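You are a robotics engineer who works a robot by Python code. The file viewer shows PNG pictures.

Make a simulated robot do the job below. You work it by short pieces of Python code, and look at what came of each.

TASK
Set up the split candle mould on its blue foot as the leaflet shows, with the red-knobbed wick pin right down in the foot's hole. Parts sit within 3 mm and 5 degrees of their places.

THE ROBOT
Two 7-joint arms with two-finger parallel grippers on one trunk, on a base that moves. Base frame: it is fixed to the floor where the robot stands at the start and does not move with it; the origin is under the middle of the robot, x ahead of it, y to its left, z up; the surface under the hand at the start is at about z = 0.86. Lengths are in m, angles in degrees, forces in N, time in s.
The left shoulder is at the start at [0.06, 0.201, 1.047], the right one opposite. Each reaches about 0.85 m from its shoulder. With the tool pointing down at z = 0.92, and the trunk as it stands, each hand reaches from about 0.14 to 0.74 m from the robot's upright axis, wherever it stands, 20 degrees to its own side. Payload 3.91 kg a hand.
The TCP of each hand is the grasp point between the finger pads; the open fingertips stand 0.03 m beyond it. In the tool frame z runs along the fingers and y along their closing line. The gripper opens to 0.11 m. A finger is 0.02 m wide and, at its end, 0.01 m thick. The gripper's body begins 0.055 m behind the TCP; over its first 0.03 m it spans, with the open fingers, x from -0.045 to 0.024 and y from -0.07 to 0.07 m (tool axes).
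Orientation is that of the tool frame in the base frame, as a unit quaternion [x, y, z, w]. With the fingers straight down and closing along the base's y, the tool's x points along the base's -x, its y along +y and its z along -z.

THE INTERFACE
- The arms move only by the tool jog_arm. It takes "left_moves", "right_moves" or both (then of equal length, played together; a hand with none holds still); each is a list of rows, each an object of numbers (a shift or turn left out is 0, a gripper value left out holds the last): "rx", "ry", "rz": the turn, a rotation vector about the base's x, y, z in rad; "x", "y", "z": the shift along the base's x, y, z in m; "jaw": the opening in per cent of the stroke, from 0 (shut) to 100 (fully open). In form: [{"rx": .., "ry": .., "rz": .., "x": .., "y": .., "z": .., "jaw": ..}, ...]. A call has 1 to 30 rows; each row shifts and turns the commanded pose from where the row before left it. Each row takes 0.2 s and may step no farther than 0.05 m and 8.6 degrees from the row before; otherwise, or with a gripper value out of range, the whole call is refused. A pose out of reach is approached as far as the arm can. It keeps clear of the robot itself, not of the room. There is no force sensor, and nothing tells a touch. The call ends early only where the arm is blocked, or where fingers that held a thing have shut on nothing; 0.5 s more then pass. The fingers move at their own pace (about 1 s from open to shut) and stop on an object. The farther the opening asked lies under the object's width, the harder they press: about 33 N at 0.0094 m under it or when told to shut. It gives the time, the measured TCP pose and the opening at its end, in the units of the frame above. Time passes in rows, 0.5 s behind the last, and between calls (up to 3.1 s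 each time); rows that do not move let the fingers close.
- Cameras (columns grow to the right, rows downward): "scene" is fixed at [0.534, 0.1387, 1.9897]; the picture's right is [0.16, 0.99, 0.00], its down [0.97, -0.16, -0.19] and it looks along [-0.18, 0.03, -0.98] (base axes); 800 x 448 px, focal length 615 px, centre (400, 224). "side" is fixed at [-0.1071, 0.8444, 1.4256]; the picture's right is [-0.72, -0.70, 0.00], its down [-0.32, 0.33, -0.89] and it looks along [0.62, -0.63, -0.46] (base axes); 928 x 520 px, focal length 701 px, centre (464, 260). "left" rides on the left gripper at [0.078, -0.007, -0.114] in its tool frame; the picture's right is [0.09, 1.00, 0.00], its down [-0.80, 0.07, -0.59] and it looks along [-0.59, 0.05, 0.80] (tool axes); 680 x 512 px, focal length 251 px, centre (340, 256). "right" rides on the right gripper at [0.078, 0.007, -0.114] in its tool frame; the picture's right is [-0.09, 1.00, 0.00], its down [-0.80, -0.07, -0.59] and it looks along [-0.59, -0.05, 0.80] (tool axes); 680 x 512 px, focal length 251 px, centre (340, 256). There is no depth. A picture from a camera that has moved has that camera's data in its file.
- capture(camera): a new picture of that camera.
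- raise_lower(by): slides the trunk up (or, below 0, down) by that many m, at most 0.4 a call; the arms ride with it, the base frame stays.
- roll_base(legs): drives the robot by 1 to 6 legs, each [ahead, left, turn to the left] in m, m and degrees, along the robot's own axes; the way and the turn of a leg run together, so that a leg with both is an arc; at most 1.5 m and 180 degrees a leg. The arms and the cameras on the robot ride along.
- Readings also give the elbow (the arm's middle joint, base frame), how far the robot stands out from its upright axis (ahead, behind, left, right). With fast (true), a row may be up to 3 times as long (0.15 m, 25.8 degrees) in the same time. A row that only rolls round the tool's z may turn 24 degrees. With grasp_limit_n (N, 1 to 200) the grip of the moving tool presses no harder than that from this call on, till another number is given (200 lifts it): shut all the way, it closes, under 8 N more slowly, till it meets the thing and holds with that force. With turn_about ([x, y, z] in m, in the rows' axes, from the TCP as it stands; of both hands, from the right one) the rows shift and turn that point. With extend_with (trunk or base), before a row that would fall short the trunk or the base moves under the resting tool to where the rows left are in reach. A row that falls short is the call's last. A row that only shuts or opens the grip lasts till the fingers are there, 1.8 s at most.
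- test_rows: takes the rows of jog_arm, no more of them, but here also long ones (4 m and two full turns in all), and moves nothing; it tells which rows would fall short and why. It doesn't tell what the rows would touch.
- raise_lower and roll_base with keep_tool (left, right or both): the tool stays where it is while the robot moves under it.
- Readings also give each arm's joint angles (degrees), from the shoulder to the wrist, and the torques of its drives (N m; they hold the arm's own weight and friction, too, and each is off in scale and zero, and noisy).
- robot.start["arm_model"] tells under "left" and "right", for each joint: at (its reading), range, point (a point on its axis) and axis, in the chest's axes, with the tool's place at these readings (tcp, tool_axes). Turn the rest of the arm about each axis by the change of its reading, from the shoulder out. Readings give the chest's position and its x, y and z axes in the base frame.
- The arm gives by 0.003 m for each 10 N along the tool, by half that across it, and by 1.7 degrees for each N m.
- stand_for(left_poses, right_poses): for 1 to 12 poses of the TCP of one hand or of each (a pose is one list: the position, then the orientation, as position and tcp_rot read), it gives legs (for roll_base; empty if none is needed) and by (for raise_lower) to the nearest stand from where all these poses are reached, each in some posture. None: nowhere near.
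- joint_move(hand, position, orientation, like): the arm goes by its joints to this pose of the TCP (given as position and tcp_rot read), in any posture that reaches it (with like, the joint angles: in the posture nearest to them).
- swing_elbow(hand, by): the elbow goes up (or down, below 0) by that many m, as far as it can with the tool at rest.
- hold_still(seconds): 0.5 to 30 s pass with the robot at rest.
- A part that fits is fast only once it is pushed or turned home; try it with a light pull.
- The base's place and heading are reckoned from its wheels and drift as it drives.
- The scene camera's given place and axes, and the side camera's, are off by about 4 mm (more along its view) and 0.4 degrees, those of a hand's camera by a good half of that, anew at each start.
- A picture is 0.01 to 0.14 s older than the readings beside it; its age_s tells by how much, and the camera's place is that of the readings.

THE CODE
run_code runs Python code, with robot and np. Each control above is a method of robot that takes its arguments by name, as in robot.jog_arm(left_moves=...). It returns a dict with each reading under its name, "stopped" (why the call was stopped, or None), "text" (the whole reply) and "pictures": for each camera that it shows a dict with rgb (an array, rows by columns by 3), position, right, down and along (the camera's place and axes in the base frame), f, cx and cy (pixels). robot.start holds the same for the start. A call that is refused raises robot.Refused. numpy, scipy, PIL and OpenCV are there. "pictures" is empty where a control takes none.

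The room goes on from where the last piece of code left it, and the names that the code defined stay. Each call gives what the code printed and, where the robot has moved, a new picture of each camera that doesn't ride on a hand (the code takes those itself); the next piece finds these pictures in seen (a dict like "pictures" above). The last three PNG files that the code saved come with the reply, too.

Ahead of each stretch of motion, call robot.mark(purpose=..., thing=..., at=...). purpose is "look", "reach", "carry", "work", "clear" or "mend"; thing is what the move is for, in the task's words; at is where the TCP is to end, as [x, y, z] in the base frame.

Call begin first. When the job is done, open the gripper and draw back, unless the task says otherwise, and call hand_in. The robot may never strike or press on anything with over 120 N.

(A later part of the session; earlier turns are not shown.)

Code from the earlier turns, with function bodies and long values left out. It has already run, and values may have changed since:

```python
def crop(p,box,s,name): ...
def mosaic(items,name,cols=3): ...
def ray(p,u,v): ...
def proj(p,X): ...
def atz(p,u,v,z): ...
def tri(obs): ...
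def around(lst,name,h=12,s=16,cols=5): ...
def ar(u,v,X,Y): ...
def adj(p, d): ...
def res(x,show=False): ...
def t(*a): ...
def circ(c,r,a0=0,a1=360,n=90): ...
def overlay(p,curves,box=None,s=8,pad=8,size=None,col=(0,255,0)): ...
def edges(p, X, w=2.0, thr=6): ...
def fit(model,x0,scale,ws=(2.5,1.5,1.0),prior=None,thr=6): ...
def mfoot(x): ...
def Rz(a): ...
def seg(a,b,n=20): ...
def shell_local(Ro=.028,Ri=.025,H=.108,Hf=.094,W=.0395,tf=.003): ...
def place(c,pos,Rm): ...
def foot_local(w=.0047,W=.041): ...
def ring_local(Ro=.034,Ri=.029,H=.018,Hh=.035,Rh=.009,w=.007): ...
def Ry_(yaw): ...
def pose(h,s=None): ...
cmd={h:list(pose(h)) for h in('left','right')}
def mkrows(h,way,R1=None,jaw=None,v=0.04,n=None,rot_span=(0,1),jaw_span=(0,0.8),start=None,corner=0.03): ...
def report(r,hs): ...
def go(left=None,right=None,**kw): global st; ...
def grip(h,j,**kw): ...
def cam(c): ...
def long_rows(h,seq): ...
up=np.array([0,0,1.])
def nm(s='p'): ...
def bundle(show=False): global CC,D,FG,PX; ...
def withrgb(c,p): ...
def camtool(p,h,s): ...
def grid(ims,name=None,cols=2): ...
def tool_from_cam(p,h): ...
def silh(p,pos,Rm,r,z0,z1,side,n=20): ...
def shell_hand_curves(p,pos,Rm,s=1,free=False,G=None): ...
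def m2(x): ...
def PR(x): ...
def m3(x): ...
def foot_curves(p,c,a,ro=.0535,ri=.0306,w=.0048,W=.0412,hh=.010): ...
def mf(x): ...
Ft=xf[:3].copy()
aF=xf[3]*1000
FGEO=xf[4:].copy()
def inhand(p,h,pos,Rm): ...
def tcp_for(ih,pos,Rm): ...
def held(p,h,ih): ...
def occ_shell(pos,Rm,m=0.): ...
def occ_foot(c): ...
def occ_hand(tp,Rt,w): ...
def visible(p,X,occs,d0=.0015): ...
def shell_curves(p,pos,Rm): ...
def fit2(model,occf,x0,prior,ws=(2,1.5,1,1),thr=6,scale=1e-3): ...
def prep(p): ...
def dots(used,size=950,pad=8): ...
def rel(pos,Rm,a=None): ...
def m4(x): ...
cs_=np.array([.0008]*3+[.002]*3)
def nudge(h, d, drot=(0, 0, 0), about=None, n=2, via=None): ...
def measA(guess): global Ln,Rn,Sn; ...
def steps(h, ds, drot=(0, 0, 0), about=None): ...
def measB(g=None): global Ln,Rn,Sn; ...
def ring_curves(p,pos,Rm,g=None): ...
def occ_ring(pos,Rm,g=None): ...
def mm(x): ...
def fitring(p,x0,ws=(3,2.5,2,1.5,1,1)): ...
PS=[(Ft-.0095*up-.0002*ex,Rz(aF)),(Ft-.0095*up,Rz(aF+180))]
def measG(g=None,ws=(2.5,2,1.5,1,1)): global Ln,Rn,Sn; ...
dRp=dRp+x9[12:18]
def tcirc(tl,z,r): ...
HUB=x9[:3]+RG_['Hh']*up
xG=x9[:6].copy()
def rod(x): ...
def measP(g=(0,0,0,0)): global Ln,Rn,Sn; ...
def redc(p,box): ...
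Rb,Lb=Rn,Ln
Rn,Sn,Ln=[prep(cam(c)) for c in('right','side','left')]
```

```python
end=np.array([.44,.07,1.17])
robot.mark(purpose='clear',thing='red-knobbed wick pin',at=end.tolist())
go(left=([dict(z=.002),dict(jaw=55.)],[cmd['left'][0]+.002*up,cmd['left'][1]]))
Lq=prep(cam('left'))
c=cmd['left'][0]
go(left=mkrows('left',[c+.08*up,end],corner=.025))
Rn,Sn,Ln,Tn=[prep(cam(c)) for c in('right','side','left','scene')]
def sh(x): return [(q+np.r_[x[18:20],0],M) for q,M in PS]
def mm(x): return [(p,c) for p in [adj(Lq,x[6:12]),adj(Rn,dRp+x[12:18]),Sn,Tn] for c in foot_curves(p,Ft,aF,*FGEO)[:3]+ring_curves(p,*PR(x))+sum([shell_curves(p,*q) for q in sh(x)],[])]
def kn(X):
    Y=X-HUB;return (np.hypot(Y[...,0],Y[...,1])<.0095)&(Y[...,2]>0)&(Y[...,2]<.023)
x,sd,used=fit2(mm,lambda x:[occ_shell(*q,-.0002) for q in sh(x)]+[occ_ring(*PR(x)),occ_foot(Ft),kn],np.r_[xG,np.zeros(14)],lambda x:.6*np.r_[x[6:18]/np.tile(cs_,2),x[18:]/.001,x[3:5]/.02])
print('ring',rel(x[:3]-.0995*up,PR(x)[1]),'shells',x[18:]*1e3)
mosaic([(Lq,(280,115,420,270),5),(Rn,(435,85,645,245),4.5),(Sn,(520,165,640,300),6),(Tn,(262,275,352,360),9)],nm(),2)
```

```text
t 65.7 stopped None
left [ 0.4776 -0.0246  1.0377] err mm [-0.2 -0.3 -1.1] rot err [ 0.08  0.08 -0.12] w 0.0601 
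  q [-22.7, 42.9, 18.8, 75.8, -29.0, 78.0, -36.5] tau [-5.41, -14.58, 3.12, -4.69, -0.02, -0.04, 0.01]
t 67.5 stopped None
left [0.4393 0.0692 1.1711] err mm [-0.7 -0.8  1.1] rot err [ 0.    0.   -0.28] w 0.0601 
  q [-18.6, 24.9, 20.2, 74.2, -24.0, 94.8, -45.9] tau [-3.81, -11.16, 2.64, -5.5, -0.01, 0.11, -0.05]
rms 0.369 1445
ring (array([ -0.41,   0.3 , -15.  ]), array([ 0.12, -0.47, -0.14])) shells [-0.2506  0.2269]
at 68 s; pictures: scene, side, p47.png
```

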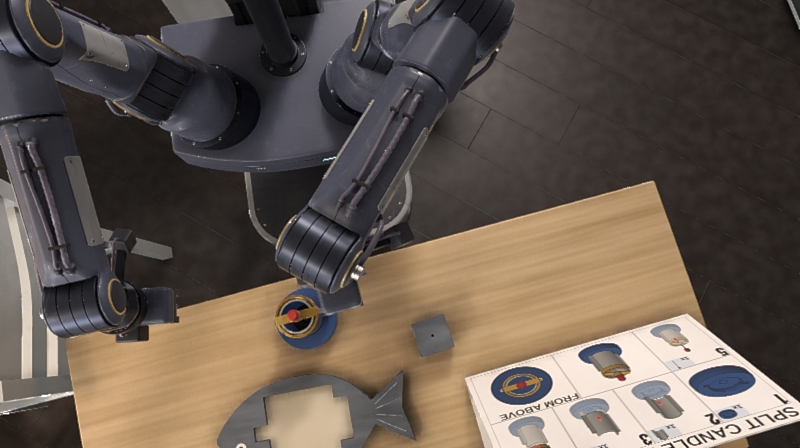

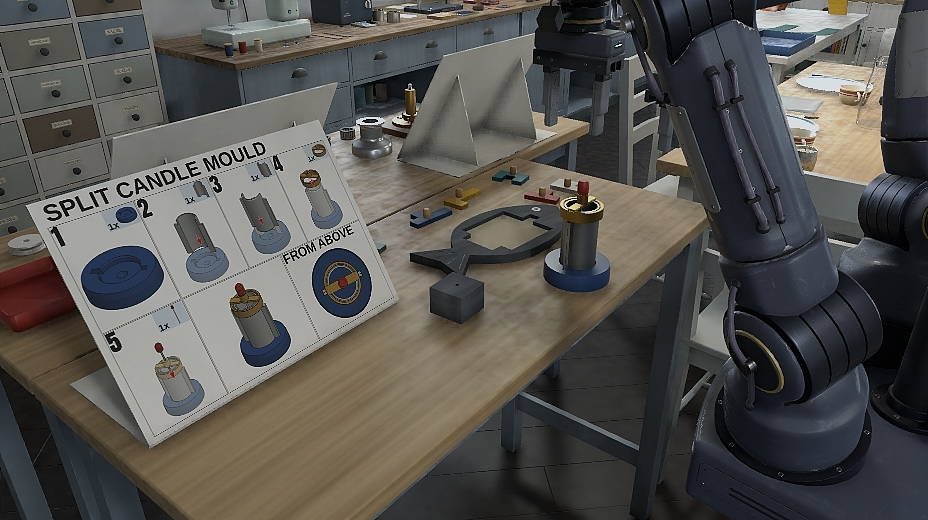

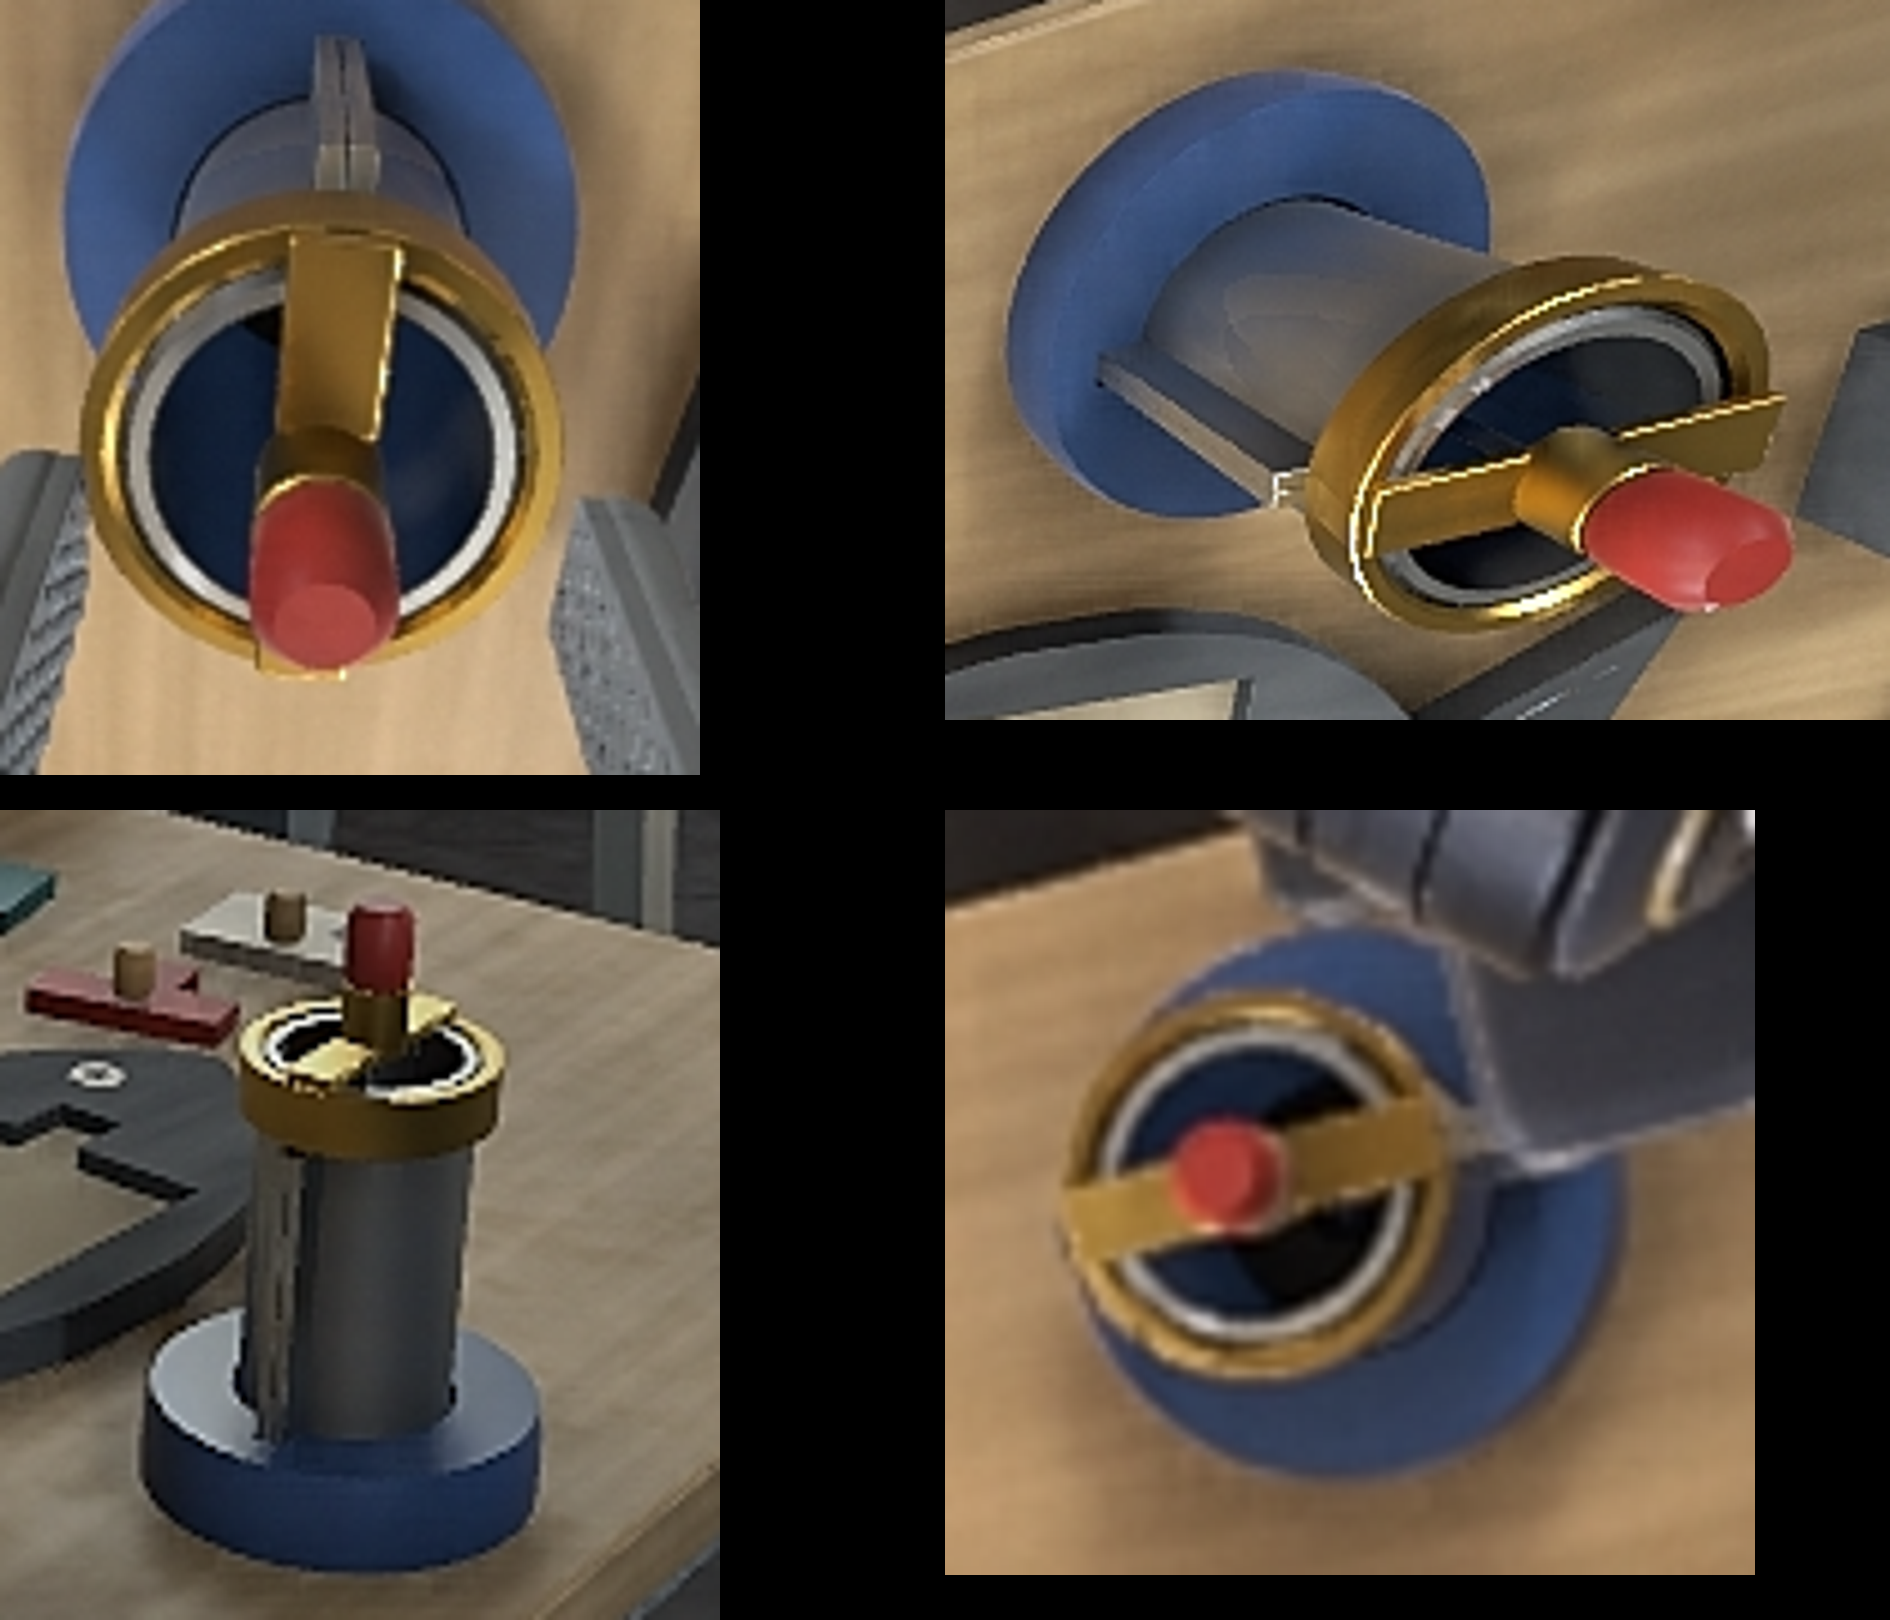

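Request:
hand_in()

```text
Handed in.
```

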